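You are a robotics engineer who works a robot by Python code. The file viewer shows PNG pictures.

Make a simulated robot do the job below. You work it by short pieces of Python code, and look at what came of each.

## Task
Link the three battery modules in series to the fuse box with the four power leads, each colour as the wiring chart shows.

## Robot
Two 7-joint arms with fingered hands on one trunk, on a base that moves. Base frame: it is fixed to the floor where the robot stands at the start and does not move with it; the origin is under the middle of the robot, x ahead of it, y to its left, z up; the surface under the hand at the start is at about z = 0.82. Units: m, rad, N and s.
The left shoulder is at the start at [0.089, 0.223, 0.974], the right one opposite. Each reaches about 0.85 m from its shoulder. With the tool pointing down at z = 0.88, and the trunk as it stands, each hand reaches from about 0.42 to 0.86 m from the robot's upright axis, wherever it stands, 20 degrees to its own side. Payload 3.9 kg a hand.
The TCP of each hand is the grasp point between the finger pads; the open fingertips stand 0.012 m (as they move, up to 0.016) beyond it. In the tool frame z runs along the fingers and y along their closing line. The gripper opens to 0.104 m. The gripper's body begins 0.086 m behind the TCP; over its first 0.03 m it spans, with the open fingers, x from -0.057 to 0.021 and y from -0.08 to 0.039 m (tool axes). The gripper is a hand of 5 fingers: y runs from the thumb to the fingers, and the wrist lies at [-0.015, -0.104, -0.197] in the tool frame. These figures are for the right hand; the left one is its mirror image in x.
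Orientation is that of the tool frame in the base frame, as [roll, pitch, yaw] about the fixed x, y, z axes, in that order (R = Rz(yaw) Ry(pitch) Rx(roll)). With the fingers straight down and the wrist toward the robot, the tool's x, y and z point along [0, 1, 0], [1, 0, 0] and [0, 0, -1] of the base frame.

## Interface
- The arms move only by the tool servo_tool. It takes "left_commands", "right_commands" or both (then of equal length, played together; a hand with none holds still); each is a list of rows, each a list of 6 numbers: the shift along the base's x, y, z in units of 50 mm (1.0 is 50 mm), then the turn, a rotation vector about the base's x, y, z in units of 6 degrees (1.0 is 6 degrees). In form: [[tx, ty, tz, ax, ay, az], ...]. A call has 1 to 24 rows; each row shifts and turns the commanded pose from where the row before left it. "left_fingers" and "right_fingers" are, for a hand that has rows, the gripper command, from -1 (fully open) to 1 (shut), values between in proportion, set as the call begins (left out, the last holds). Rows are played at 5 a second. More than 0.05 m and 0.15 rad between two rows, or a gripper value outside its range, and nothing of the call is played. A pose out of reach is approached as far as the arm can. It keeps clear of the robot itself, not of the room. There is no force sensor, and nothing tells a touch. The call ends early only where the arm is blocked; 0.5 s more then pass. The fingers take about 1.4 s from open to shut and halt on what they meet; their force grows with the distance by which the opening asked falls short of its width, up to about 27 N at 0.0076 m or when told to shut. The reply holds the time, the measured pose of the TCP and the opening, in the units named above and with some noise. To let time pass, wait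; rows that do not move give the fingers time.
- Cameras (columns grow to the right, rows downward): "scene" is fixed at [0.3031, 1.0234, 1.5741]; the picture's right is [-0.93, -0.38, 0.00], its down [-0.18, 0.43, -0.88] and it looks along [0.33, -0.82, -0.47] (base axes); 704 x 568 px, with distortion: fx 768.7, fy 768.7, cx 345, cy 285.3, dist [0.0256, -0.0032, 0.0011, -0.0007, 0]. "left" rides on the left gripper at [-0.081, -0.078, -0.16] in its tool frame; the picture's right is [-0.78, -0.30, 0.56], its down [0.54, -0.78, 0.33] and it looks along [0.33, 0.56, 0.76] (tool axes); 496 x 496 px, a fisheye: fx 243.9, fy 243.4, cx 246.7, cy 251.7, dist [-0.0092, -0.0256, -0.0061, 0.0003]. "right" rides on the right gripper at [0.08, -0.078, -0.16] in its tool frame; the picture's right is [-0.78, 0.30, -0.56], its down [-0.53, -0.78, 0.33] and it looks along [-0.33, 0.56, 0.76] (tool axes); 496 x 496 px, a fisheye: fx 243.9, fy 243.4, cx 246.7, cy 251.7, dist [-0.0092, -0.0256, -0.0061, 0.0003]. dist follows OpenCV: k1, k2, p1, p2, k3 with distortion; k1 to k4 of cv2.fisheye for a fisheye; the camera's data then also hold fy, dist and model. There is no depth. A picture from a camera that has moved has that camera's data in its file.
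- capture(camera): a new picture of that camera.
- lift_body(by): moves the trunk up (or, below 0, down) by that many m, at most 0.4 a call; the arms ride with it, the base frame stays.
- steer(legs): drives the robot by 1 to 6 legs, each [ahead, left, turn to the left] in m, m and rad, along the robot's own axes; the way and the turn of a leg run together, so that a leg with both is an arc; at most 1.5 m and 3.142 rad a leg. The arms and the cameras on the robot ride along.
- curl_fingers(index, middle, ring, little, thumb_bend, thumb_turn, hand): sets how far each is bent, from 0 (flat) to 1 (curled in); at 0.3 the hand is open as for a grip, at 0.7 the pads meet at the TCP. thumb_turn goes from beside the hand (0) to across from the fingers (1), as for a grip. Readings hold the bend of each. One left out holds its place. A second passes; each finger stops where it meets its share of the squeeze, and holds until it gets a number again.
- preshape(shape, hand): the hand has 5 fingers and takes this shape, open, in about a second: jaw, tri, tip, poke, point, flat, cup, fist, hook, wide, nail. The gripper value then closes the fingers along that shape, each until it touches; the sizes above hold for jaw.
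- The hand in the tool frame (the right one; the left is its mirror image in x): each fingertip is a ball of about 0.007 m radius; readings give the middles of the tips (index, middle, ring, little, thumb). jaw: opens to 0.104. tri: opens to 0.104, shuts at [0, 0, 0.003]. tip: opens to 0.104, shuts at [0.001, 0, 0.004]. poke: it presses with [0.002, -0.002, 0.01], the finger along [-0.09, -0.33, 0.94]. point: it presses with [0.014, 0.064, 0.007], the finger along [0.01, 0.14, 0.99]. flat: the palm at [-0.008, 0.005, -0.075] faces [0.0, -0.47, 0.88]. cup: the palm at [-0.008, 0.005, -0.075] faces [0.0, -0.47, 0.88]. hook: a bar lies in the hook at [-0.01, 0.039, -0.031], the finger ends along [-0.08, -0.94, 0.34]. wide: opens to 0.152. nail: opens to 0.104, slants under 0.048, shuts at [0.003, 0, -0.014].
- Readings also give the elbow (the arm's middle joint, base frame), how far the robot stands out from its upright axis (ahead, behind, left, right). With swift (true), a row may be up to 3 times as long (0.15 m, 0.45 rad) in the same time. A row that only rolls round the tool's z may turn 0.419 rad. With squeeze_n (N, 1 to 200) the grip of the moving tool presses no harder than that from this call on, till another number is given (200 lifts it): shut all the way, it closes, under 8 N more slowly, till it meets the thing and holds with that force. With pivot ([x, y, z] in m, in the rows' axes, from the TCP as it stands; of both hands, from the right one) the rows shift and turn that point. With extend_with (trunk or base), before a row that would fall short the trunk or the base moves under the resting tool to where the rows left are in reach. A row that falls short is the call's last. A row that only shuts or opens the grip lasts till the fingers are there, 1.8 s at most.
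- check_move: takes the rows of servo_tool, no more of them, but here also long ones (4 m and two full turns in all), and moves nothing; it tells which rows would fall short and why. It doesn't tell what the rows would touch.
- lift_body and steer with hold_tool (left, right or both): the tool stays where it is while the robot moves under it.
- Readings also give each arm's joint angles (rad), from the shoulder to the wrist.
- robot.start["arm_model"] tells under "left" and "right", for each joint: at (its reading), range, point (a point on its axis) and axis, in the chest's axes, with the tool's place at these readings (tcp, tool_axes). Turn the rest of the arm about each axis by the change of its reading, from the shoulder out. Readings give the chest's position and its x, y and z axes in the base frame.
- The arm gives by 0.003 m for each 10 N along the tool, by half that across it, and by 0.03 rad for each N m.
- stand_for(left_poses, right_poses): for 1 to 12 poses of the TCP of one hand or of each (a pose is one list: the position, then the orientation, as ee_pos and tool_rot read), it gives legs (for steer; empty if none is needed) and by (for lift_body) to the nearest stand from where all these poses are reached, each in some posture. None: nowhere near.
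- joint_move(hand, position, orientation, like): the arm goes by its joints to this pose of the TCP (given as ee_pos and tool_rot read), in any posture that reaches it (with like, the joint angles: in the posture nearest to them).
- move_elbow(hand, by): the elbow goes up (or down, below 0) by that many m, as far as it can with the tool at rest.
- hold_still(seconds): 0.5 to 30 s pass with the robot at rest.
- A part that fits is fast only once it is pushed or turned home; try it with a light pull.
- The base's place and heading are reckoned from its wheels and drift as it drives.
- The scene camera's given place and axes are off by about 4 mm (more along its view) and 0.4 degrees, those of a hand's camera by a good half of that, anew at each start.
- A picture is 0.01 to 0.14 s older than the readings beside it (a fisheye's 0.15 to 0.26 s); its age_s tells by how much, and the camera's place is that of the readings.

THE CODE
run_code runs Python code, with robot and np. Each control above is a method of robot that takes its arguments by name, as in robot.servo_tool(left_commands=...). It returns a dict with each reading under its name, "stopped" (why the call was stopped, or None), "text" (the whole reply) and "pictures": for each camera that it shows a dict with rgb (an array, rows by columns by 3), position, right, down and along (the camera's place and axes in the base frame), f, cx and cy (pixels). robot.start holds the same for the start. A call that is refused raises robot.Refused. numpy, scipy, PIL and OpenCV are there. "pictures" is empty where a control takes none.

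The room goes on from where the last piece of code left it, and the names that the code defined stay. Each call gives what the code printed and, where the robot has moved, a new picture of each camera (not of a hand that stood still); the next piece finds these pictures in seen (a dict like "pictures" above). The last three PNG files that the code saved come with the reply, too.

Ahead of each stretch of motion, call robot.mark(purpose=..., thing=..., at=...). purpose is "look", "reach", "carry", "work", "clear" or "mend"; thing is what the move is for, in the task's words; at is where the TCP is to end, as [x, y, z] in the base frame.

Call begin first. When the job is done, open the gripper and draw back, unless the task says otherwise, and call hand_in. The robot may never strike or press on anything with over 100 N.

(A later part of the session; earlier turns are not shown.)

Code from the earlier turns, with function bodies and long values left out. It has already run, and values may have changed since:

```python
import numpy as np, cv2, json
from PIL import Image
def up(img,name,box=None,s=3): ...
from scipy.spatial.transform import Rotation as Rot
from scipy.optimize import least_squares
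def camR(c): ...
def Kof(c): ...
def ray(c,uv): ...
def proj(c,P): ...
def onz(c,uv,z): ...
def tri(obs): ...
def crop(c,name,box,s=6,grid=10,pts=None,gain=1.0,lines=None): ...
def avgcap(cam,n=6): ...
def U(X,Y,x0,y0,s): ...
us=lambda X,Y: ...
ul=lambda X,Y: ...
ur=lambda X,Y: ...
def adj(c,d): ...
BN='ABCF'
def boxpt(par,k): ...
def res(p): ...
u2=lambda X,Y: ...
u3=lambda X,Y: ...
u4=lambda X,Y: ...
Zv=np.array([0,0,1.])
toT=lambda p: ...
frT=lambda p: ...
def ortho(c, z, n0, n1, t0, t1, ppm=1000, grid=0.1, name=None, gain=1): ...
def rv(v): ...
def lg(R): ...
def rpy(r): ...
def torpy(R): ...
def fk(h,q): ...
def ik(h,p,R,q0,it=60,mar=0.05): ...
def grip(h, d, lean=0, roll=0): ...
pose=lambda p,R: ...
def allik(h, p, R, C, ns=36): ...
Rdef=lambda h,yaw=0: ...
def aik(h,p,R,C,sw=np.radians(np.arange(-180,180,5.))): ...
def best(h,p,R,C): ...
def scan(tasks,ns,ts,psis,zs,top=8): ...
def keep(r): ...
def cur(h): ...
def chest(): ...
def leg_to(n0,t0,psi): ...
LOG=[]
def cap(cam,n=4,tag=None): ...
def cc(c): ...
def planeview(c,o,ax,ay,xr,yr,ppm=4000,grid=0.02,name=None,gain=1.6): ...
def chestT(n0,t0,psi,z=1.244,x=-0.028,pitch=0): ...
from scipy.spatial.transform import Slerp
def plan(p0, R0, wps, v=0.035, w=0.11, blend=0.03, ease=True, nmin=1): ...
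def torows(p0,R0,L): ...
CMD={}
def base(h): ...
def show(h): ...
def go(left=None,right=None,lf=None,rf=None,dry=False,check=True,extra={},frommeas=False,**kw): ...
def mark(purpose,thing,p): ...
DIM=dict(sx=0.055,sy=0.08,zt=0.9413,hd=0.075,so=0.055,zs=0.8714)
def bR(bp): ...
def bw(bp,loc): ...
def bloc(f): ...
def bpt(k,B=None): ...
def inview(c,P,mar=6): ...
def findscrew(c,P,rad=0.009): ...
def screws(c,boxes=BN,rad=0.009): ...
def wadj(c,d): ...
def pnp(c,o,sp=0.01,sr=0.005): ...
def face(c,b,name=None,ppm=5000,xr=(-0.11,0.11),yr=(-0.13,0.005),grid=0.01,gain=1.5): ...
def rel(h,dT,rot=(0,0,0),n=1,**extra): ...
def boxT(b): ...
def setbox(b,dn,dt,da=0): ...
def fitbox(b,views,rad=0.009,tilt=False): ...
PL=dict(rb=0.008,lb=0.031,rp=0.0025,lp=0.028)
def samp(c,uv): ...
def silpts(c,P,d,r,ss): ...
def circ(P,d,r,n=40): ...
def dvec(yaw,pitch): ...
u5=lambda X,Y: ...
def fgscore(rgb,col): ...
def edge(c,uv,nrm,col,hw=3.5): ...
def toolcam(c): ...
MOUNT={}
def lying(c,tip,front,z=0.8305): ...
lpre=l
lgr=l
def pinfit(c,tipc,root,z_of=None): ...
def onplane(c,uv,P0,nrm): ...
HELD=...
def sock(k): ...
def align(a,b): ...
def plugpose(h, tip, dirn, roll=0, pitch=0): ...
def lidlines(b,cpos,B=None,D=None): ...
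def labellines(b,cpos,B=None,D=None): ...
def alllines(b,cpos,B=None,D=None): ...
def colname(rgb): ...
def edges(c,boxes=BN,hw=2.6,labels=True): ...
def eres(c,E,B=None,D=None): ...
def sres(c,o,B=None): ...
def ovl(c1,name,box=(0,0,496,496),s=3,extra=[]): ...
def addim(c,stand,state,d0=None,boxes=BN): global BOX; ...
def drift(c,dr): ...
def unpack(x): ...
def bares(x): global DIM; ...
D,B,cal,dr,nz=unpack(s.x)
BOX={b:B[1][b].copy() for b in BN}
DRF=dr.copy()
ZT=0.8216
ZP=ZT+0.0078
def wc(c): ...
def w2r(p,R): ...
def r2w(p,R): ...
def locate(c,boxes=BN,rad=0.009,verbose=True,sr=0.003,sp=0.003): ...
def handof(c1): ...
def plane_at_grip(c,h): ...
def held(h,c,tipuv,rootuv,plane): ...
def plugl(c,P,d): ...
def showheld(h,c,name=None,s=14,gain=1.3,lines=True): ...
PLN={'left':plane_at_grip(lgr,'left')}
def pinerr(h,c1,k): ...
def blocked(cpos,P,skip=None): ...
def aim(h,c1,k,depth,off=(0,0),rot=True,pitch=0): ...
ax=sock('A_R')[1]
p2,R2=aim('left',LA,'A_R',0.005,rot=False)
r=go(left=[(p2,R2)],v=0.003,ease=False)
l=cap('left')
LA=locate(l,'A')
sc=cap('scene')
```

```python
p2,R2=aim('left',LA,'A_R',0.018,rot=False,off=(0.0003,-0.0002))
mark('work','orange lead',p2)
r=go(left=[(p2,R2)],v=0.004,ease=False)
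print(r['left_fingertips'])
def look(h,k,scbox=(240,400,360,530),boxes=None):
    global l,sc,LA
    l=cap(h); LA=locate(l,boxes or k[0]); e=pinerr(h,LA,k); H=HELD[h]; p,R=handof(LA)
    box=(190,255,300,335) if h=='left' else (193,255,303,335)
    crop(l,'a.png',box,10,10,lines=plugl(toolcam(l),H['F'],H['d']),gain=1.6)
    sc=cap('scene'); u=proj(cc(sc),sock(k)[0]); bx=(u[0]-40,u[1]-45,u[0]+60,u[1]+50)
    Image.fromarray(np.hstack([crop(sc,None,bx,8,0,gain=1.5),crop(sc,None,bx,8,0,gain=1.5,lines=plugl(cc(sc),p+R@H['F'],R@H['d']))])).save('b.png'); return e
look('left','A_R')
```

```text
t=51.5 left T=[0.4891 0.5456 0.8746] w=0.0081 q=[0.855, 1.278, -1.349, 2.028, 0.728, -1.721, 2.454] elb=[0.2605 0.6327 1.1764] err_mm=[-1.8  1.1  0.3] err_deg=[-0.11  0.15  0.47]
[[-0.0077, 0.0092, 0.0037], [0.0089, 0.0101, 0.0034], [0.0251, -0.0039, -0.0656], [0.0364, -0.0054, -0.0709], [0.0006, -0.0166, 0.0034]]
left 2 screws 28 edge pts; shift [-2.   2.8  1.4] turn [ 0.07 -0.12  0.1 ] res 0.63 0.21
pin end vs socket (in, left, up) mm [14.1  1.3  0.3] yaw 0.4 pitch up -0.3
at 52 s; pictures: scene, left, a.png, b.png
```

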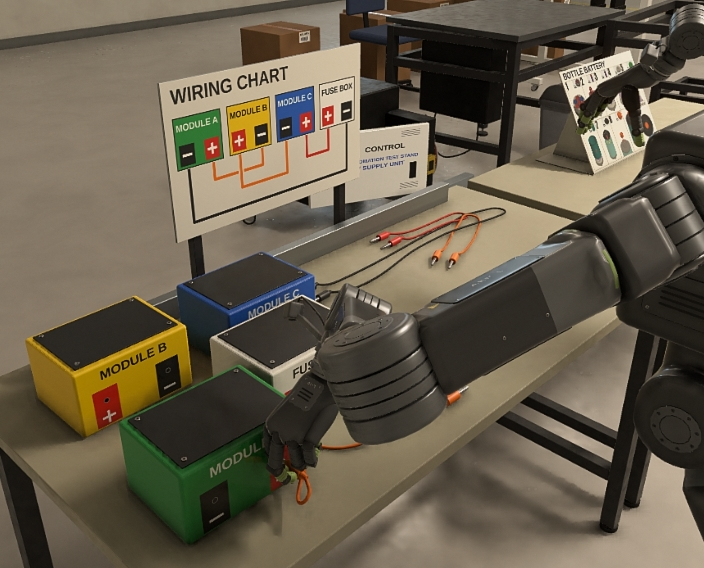

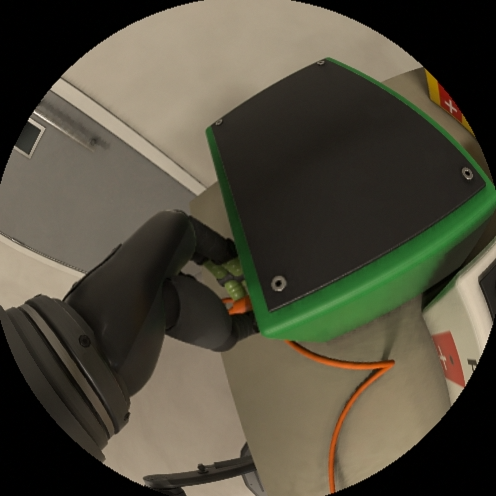

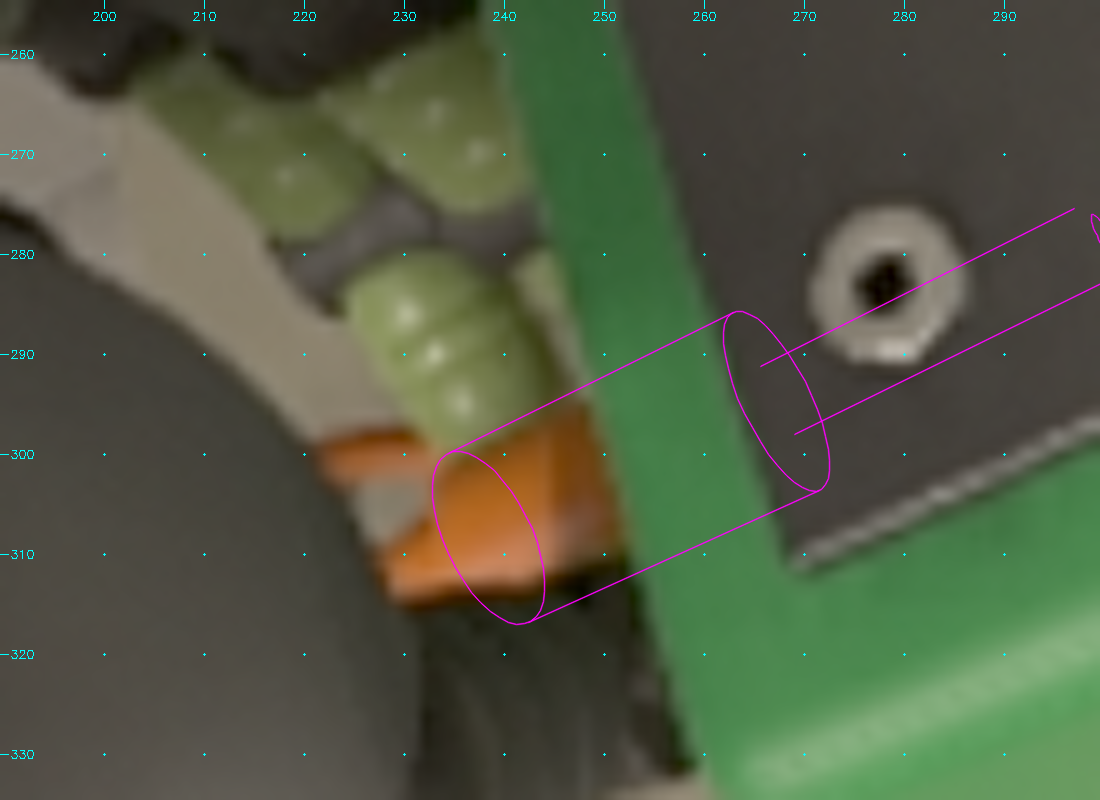

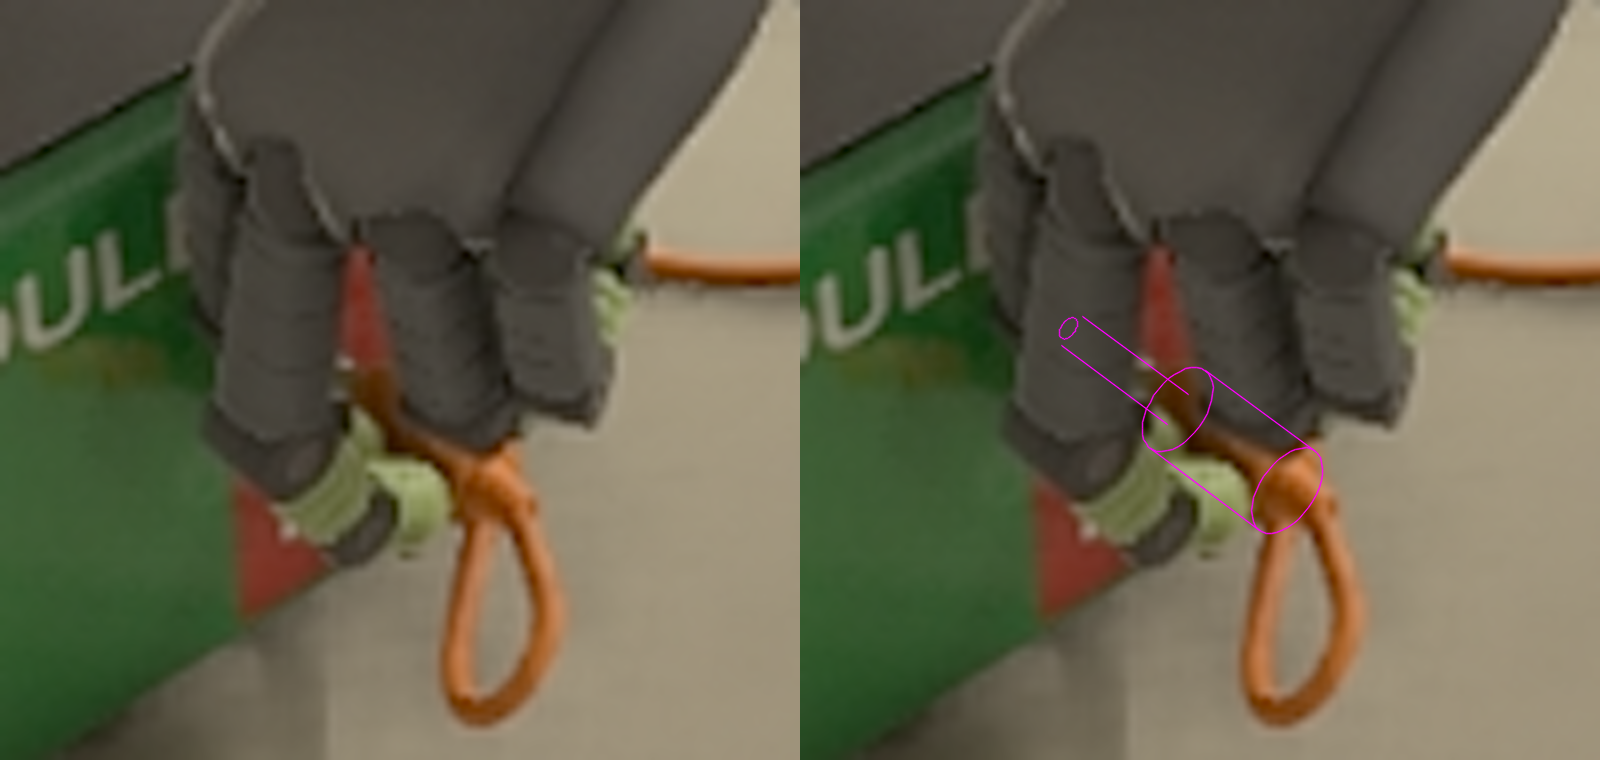

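```python
ax=sock('A_R')[1]; tA=np.cross(Zv,ax)
mark('work','orange lead',cur('left')[0]+ax*0.01)
r=rel('left',toT(ax*0.010-tA*0.0005),rot=toT(-tA*3),n=4,left_fingers=1.0,squeeze_n=16)
print(r['left_fingertips'])
look('left','A_R')
```

```text
t=52.8 left T=[0.4975 0.546  0.8741] w=0.0079 q=[0.85, 1.274, -1.346, 2.026, 0.695, -1.702, 2.477] elb=[0.2595 0.6334 1.1734] err_mm=[-3.4  2.4 -0.2] err_deg=[0.31 0.46 0.32]
[[-0.0077, 0.0092, 0.0037], [0.0089, 0.0101, 0.0034], [0.0251, -0.0039, -0.0656], [0.0364, -0.0054, -0.0709], [0.0022, -0.0165, 0.0031]]
left 3 screws 28 edge pts; shift [-0.2  1.8  1.2] turn [ 0.05 -0.09  0.19] res 0.52 0.15
pin end vs socket (in, left, up) mm [24.9  0.7  1.7] yaw 0.4 pitch up 2.3
at 53 s; pictures: scene, left, a.png, b.png
```

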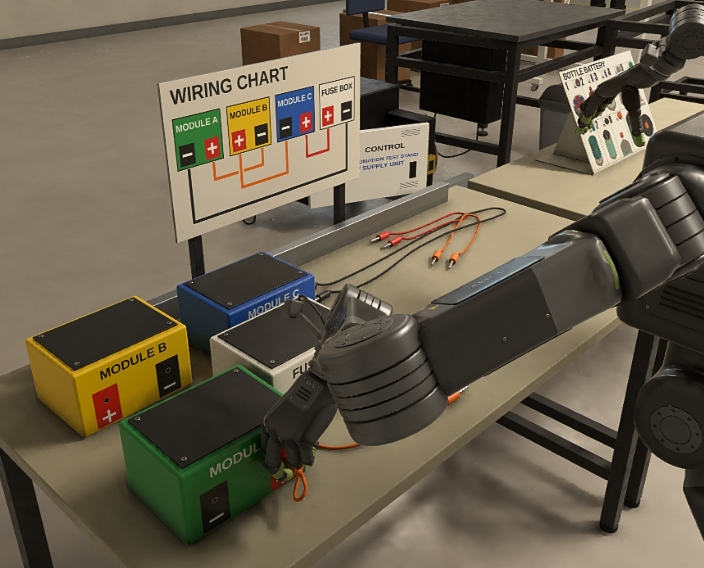

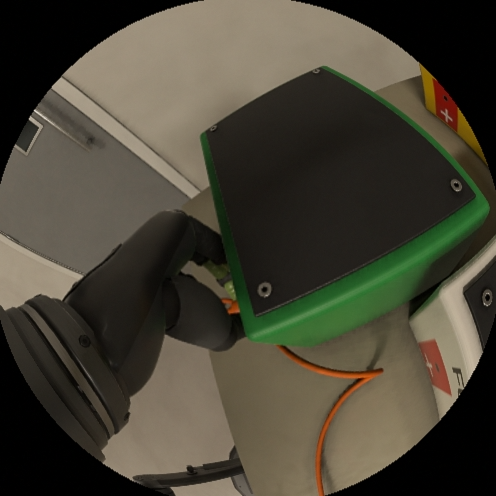

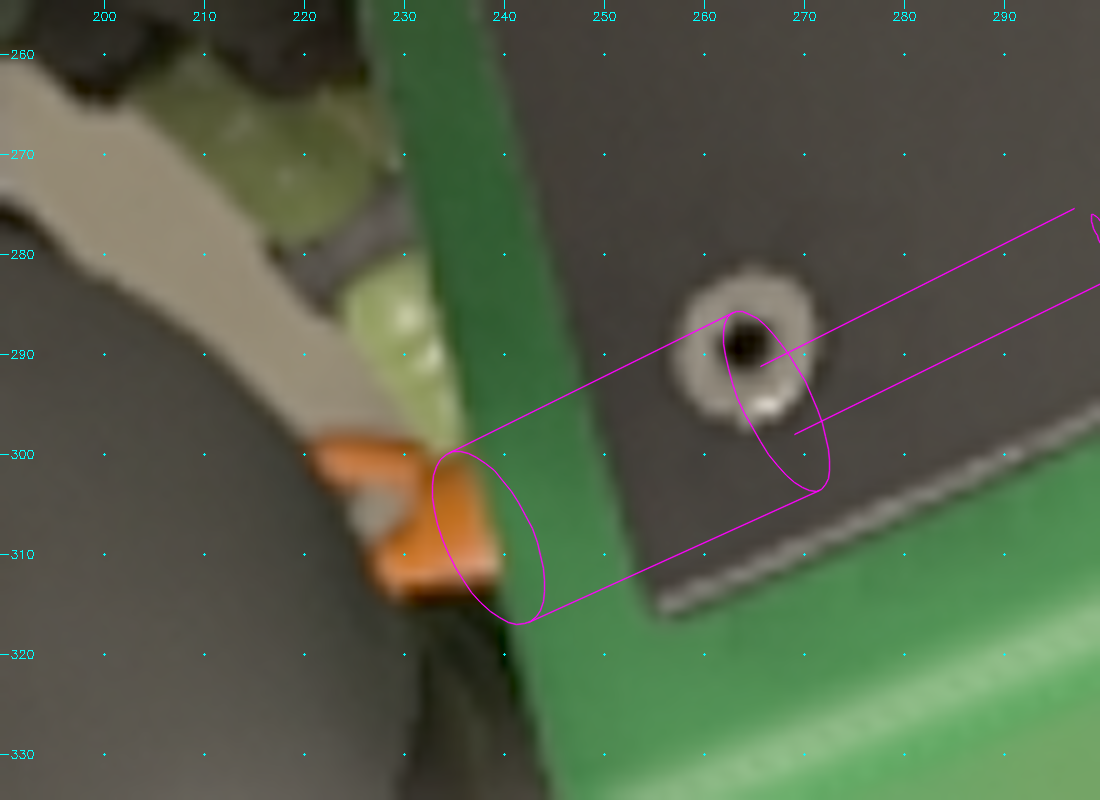

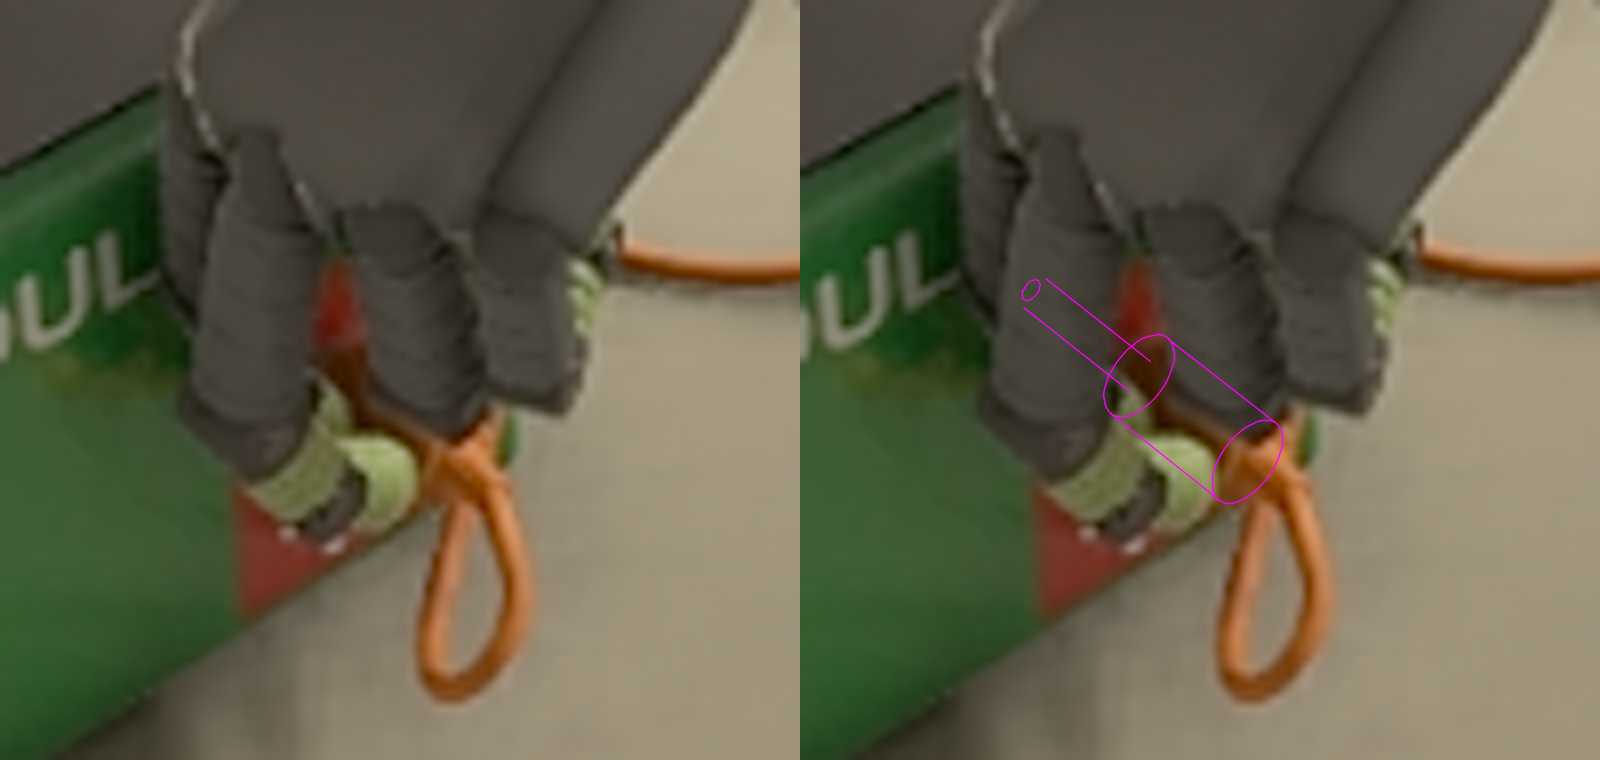

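```python
mark('work','orange lead',cur('left')[0]+ax*0.005)
r=rel('left',toT(ax*0.008),rot=toT(-tA*3),n=4)
print(r['left_fingertips'])
look('left','A_R')
```

```text
t=54.0 left T=[0.502  0.5458 0.8745] w=0.0077 q=[0.838, 1.285, -1.342, 2.035, 0.667, -1.667, 2.51] elb=[0.2572 0.6327 1.1747] err_mm=[-6.9  2.5  0.2] err_deg=[-0.04  0.7   0.5 ]
[[-0.0077, 0.0092, 0.0037], [0.0104, 0.0095, 0.0043], [0.0251, -0.0039, -0.0656], [0.0364, -0.0054, -0.0709], [0.002, -0.015, 0.0031]]
left 4 screws 29 edge pts; shift [ 0.8  0.7 -0.5] turn [ 0.12  0.1  -0.21] res 0.34 0.11
pin end vs socket (in, left, up) mm [29.4  0.4  3.1] yaw 0.2 pitch up 4.8
at 54 s; pictures: scene, left, a.png, b.png
```

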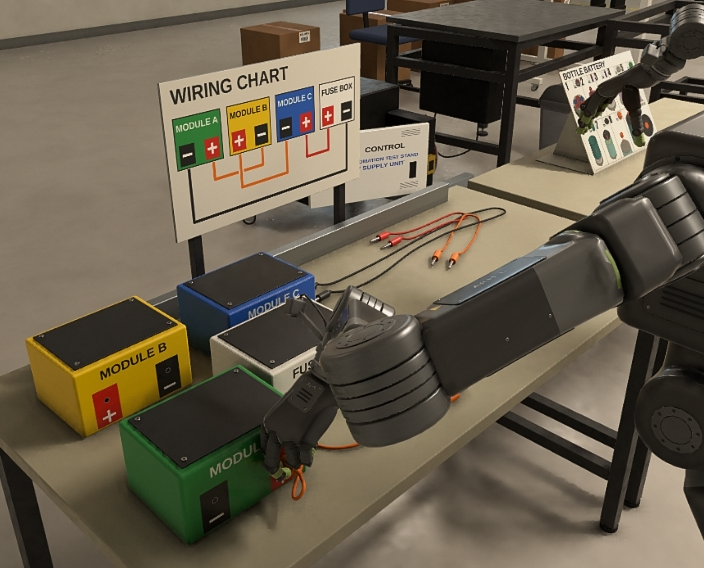

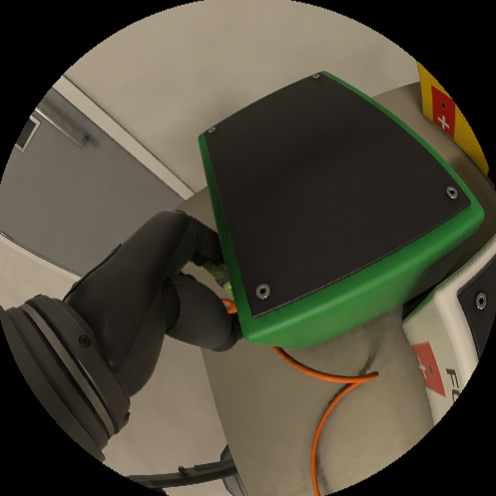

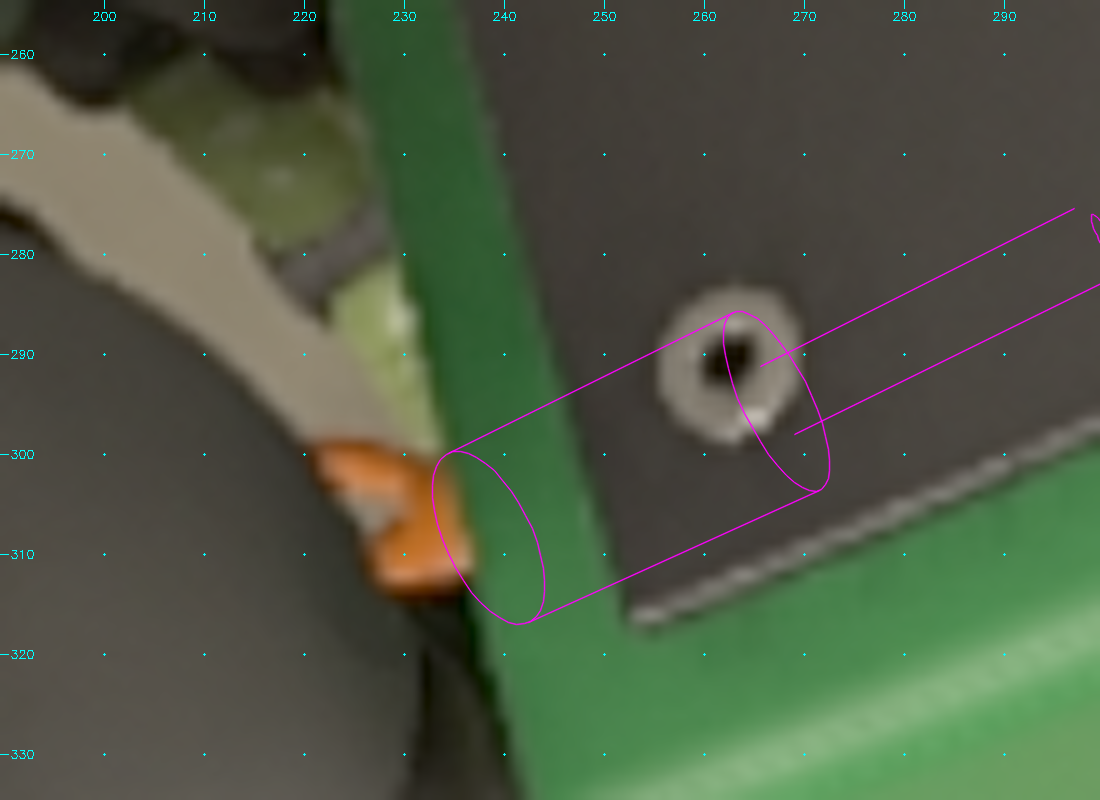

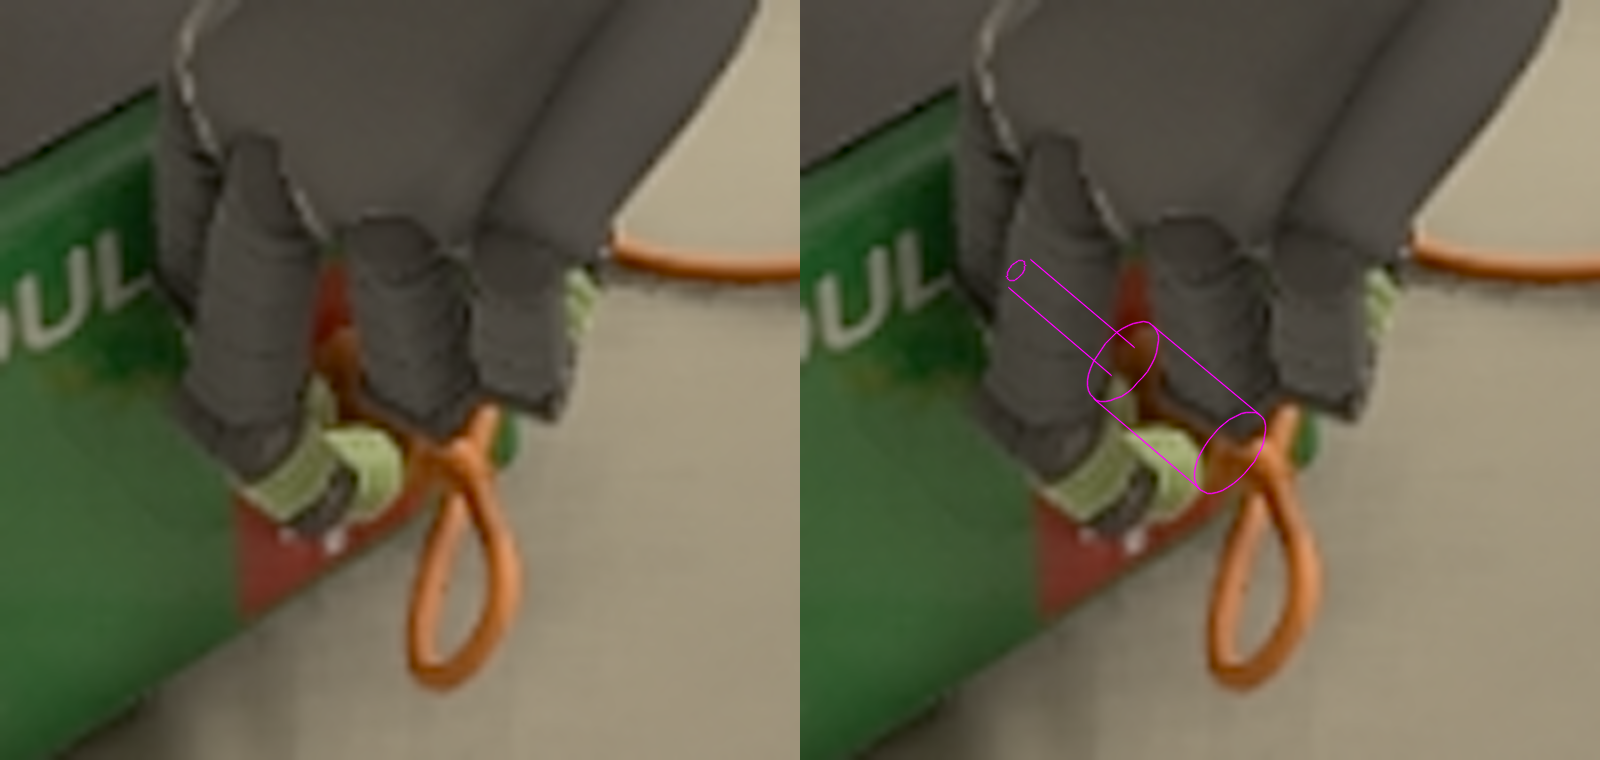

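```python
mark('work','orange lead',cur('left')[0]-ax*0.002)
r=rel('left',toT(-ax*0.0105),n=3)
print(r['left_fingertips'])
look('left','A_R')
```

```text
t=55.0 left T=[0.5001 0.5447 0.8756] w=0.0076 q=[0.826, 1.3, -1.342, 2.061, 0.654, -1.658, 2.529] elb=[0.2533 0.6317 1.1815] err_mm=[1.7 1.  1.3] err_deg=[-0.13  0.    0.42]
[[-0.0088, 0.0088, 0.0037], [0.0104, 0.0095, 0.0043], [0.0251, -0.0039, -0.0656], [0.0364, -0.0054, -0.0709], [-0.0004, -0.0158, 0.0029]]
left 4 screws 30 edge pts; shift [0.8 2.9 0.6] turn [ 0.06 -0.04  0.15] res 0.27 0.18
pin end vs socket (in, left, up) mm [28.7  0.1  4.6] yaw 0.3 pitch up 5.7
at 55 s; pictures: scene, a.png, b.png
```

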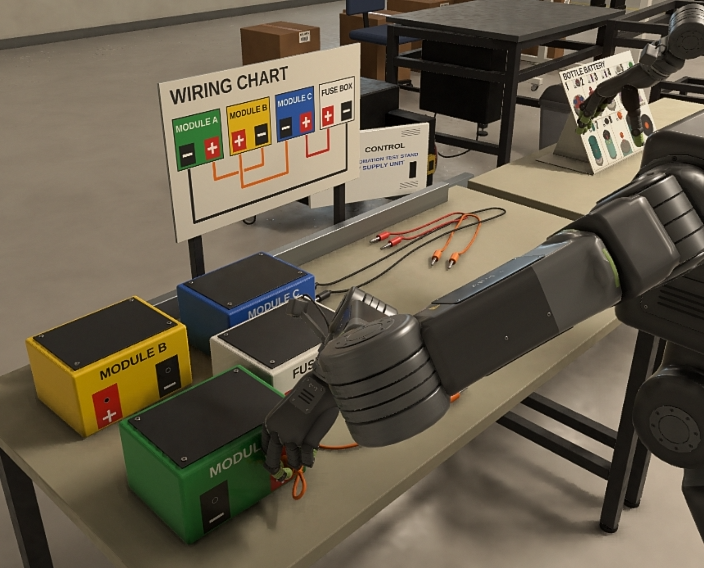

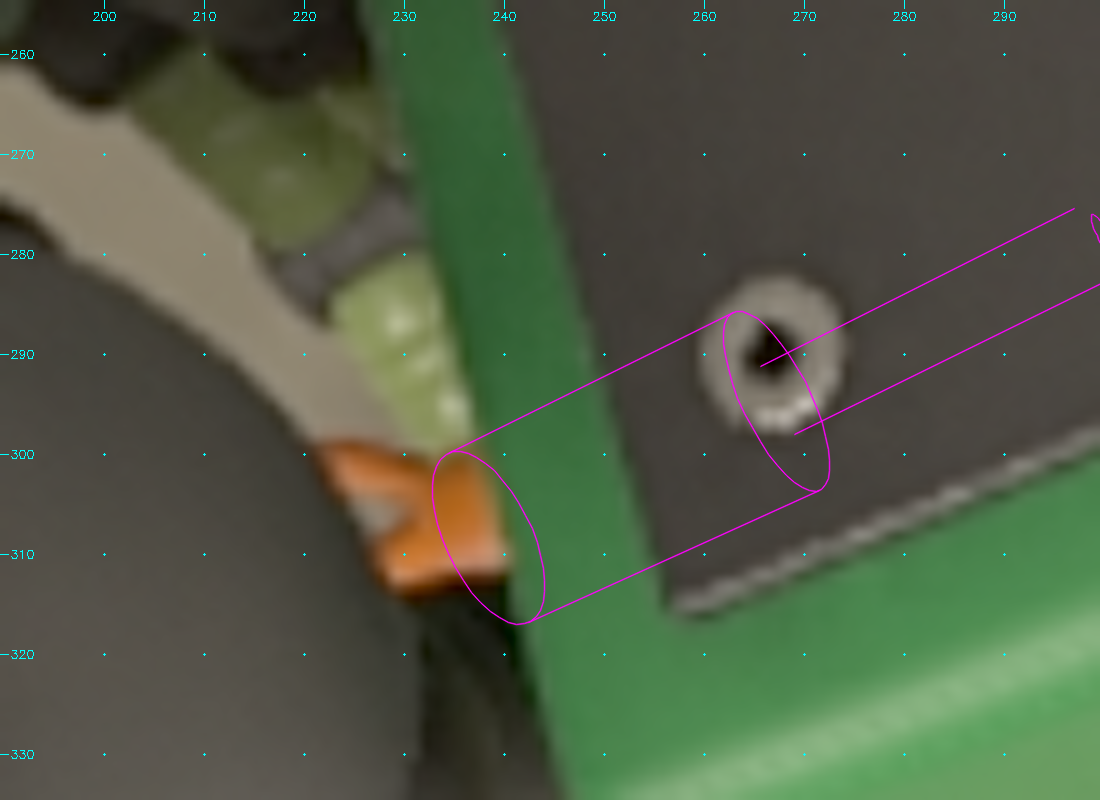

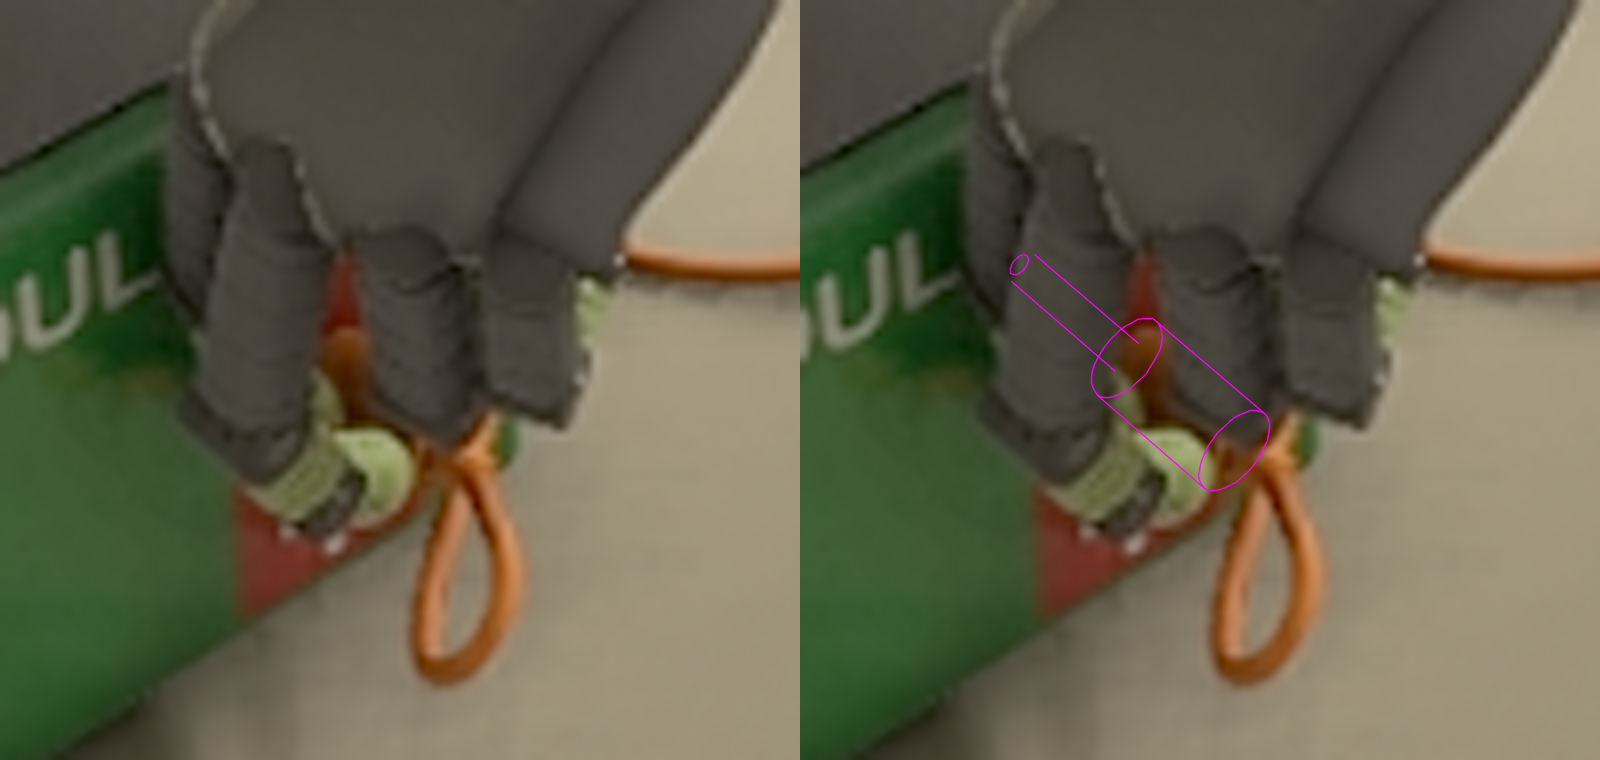

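```python
p,R=cur('left')
mark('clear','orange lead',p-ax*0.02+Zv*0.06)
r=keep(robot.servo_tool(left_commands=[[float(a) for a in np.r_[ax*0.0012/0.05,0,0,0]],[0]*6],left_fingers=0.4)); CMD['left']=(CMD['left'][0]+ax*0.0012,CMD['left'][1])
d2=frT([-0.22,-0.975,0]); Rg=grip('left',d2,2,2); ph=frT([0.478,0.215,0.89])
Rm=Slerp([0,1],Rot.from_matrix([R,Rg]))
mark('reach','orange lead',ph)
r=go(left=[(p-ax*0.012+Zv*0.035,R),(frT([0.475,0.49,0.945]),Rm(0.2).as_matrix()),(frT([0.48,0.27,0.92]),Rm(0.92).as_matrix()),(ph,Rg)],lf=0.42,blend=0.025)
l=cap('left'); sc=cap('scene')
def seated(k,c=None,name='b.png',s=12):
    c=cc(c or sc) if (c is None or 'E' not in c) else c; s_,ax_=sock(k); u=proj(c,s_); bx=(u[0]-20,u[1]-20,u[0]+45,u[1]+40)
    im=np.hstack([crop(c,None,bx,s,0,gain=1.4),crop(c,None,bx,s,0,gain=1.4,lines=plugl(c,s_,ax_)[:2]+plugl(c,s_,ax_)[4:6])])
    if name: Image.fromarray(im).save(name)
    return im
seated('A_R'); crop(l,'a.png',(200,230,360,380),8,10,gain=1.2)
```

```text
NOT MOVED 21 left hand would fall short: row 12, 14 (row 12: joint 4 at its end (1 is at the shoulder); short by 0.018 m and 0.105 rad; another posture of the arm reaches the last pose; with extend_with the robot looks for a place from which the rows are in reach)
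left fingertips at the last pose, as now bent (base frame): [[0.538, -0.006, 0.888], [0.548, 0.01, 0.888], [0.534, 0.042, 0.951], [0.54, 0.053, 0.956], [0.505, 0.029, 0.887]]
at 56 s; pictures: scene, left, b.png, a.png
```

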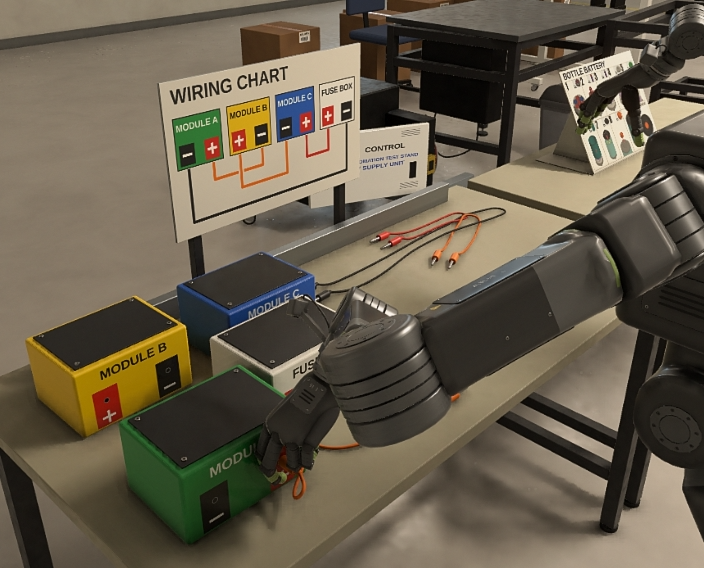

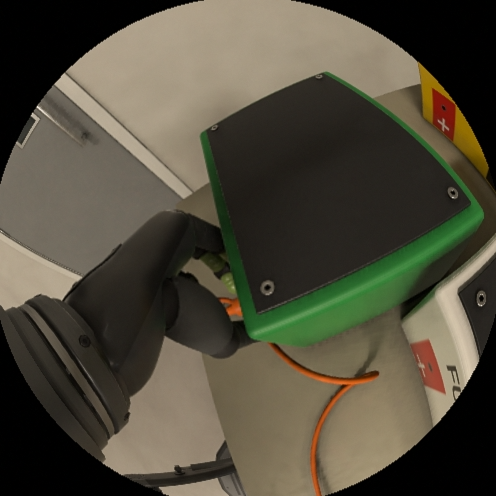

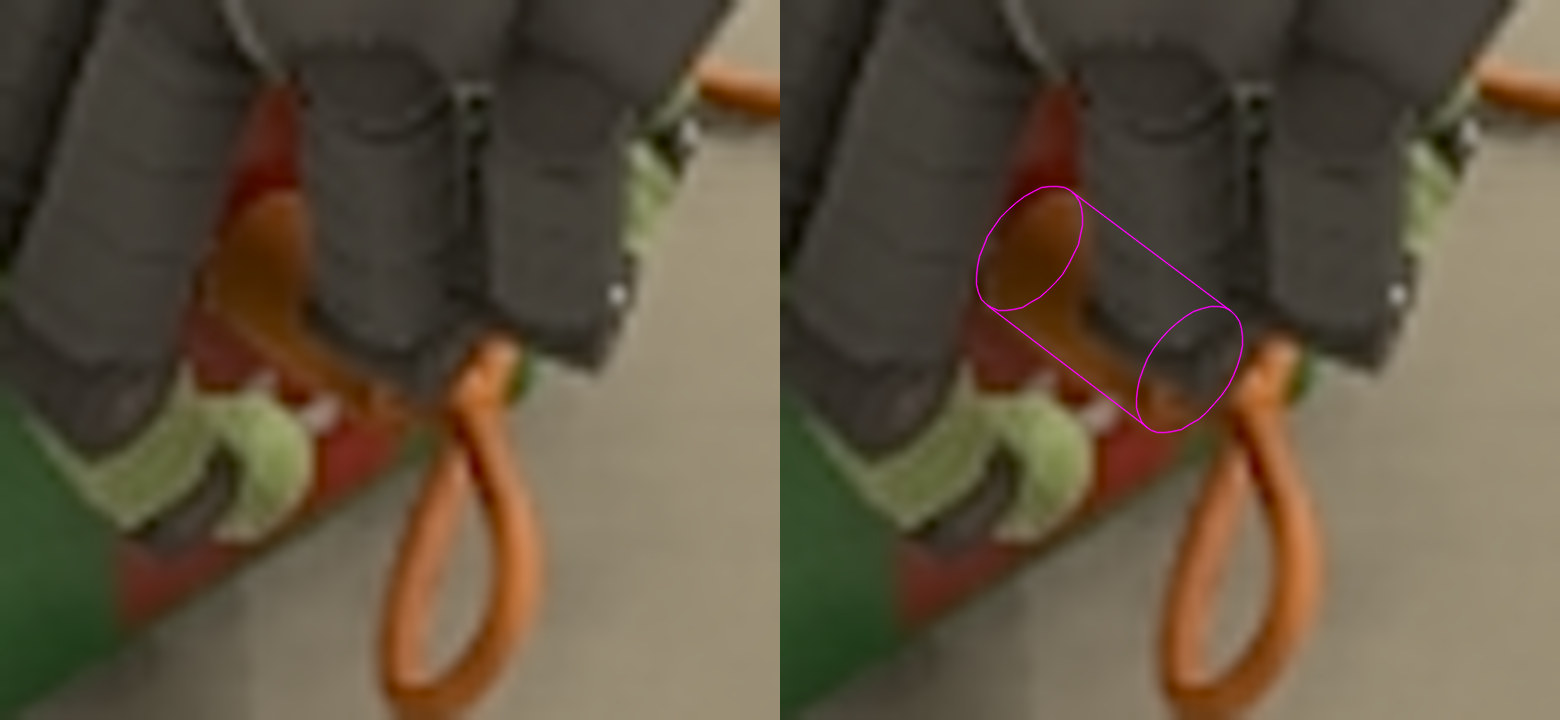

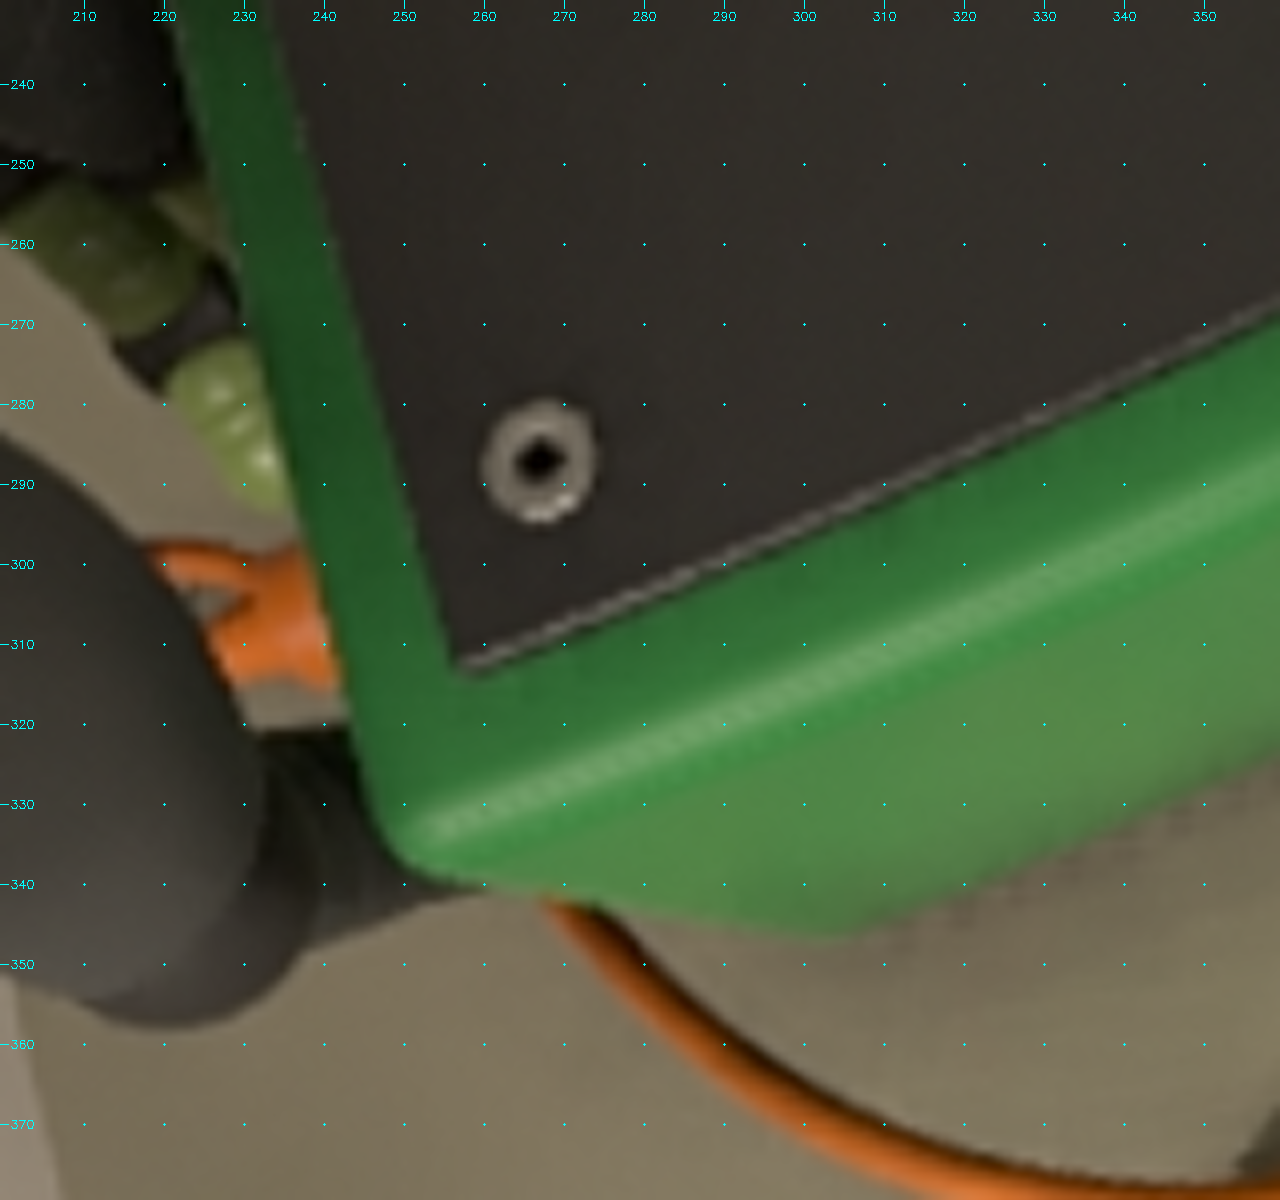

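```python
p,R=cur('left'); ph=frT([0.482,0.215,0.88]); Rm=Slerp([0,1],Rot.from_matrix([R,Rg]))
mark('reach','orange lead',ph)
r=go(left=[(p-ax*0.012+Zv*0.035,R),(frT([0.478,0.50,0.925]),Rm(0.12).as_matrix()),(frT([0.50,0.40,0.912]),Rm(0.4).as_matrix()),(frT([0.505,0.28,0.90]),Rm(0.85).as_matrix()),(ph,Rg)],lf=0.42,blend=0.025)
l=cap('left'); sc=cap('scene')
seated('A_R'); crop(l,'a.png',(200,230,360,380),8,10,gain=1.2)
```

```text
t=60.8 left T=[0.4824 0.2162 0.8803] w=0.0316 q=[0.972, 0.878, -1.663, 2.374, 0.227, -1.318, 1.463] elb=[0.3545 0.5629 1.1166] err_mm=[0.4 1.2 0.3] err_deg=[-0.08  0.21  0.04]
at 61 s; pictures: scene, left, b.png, a.png
```

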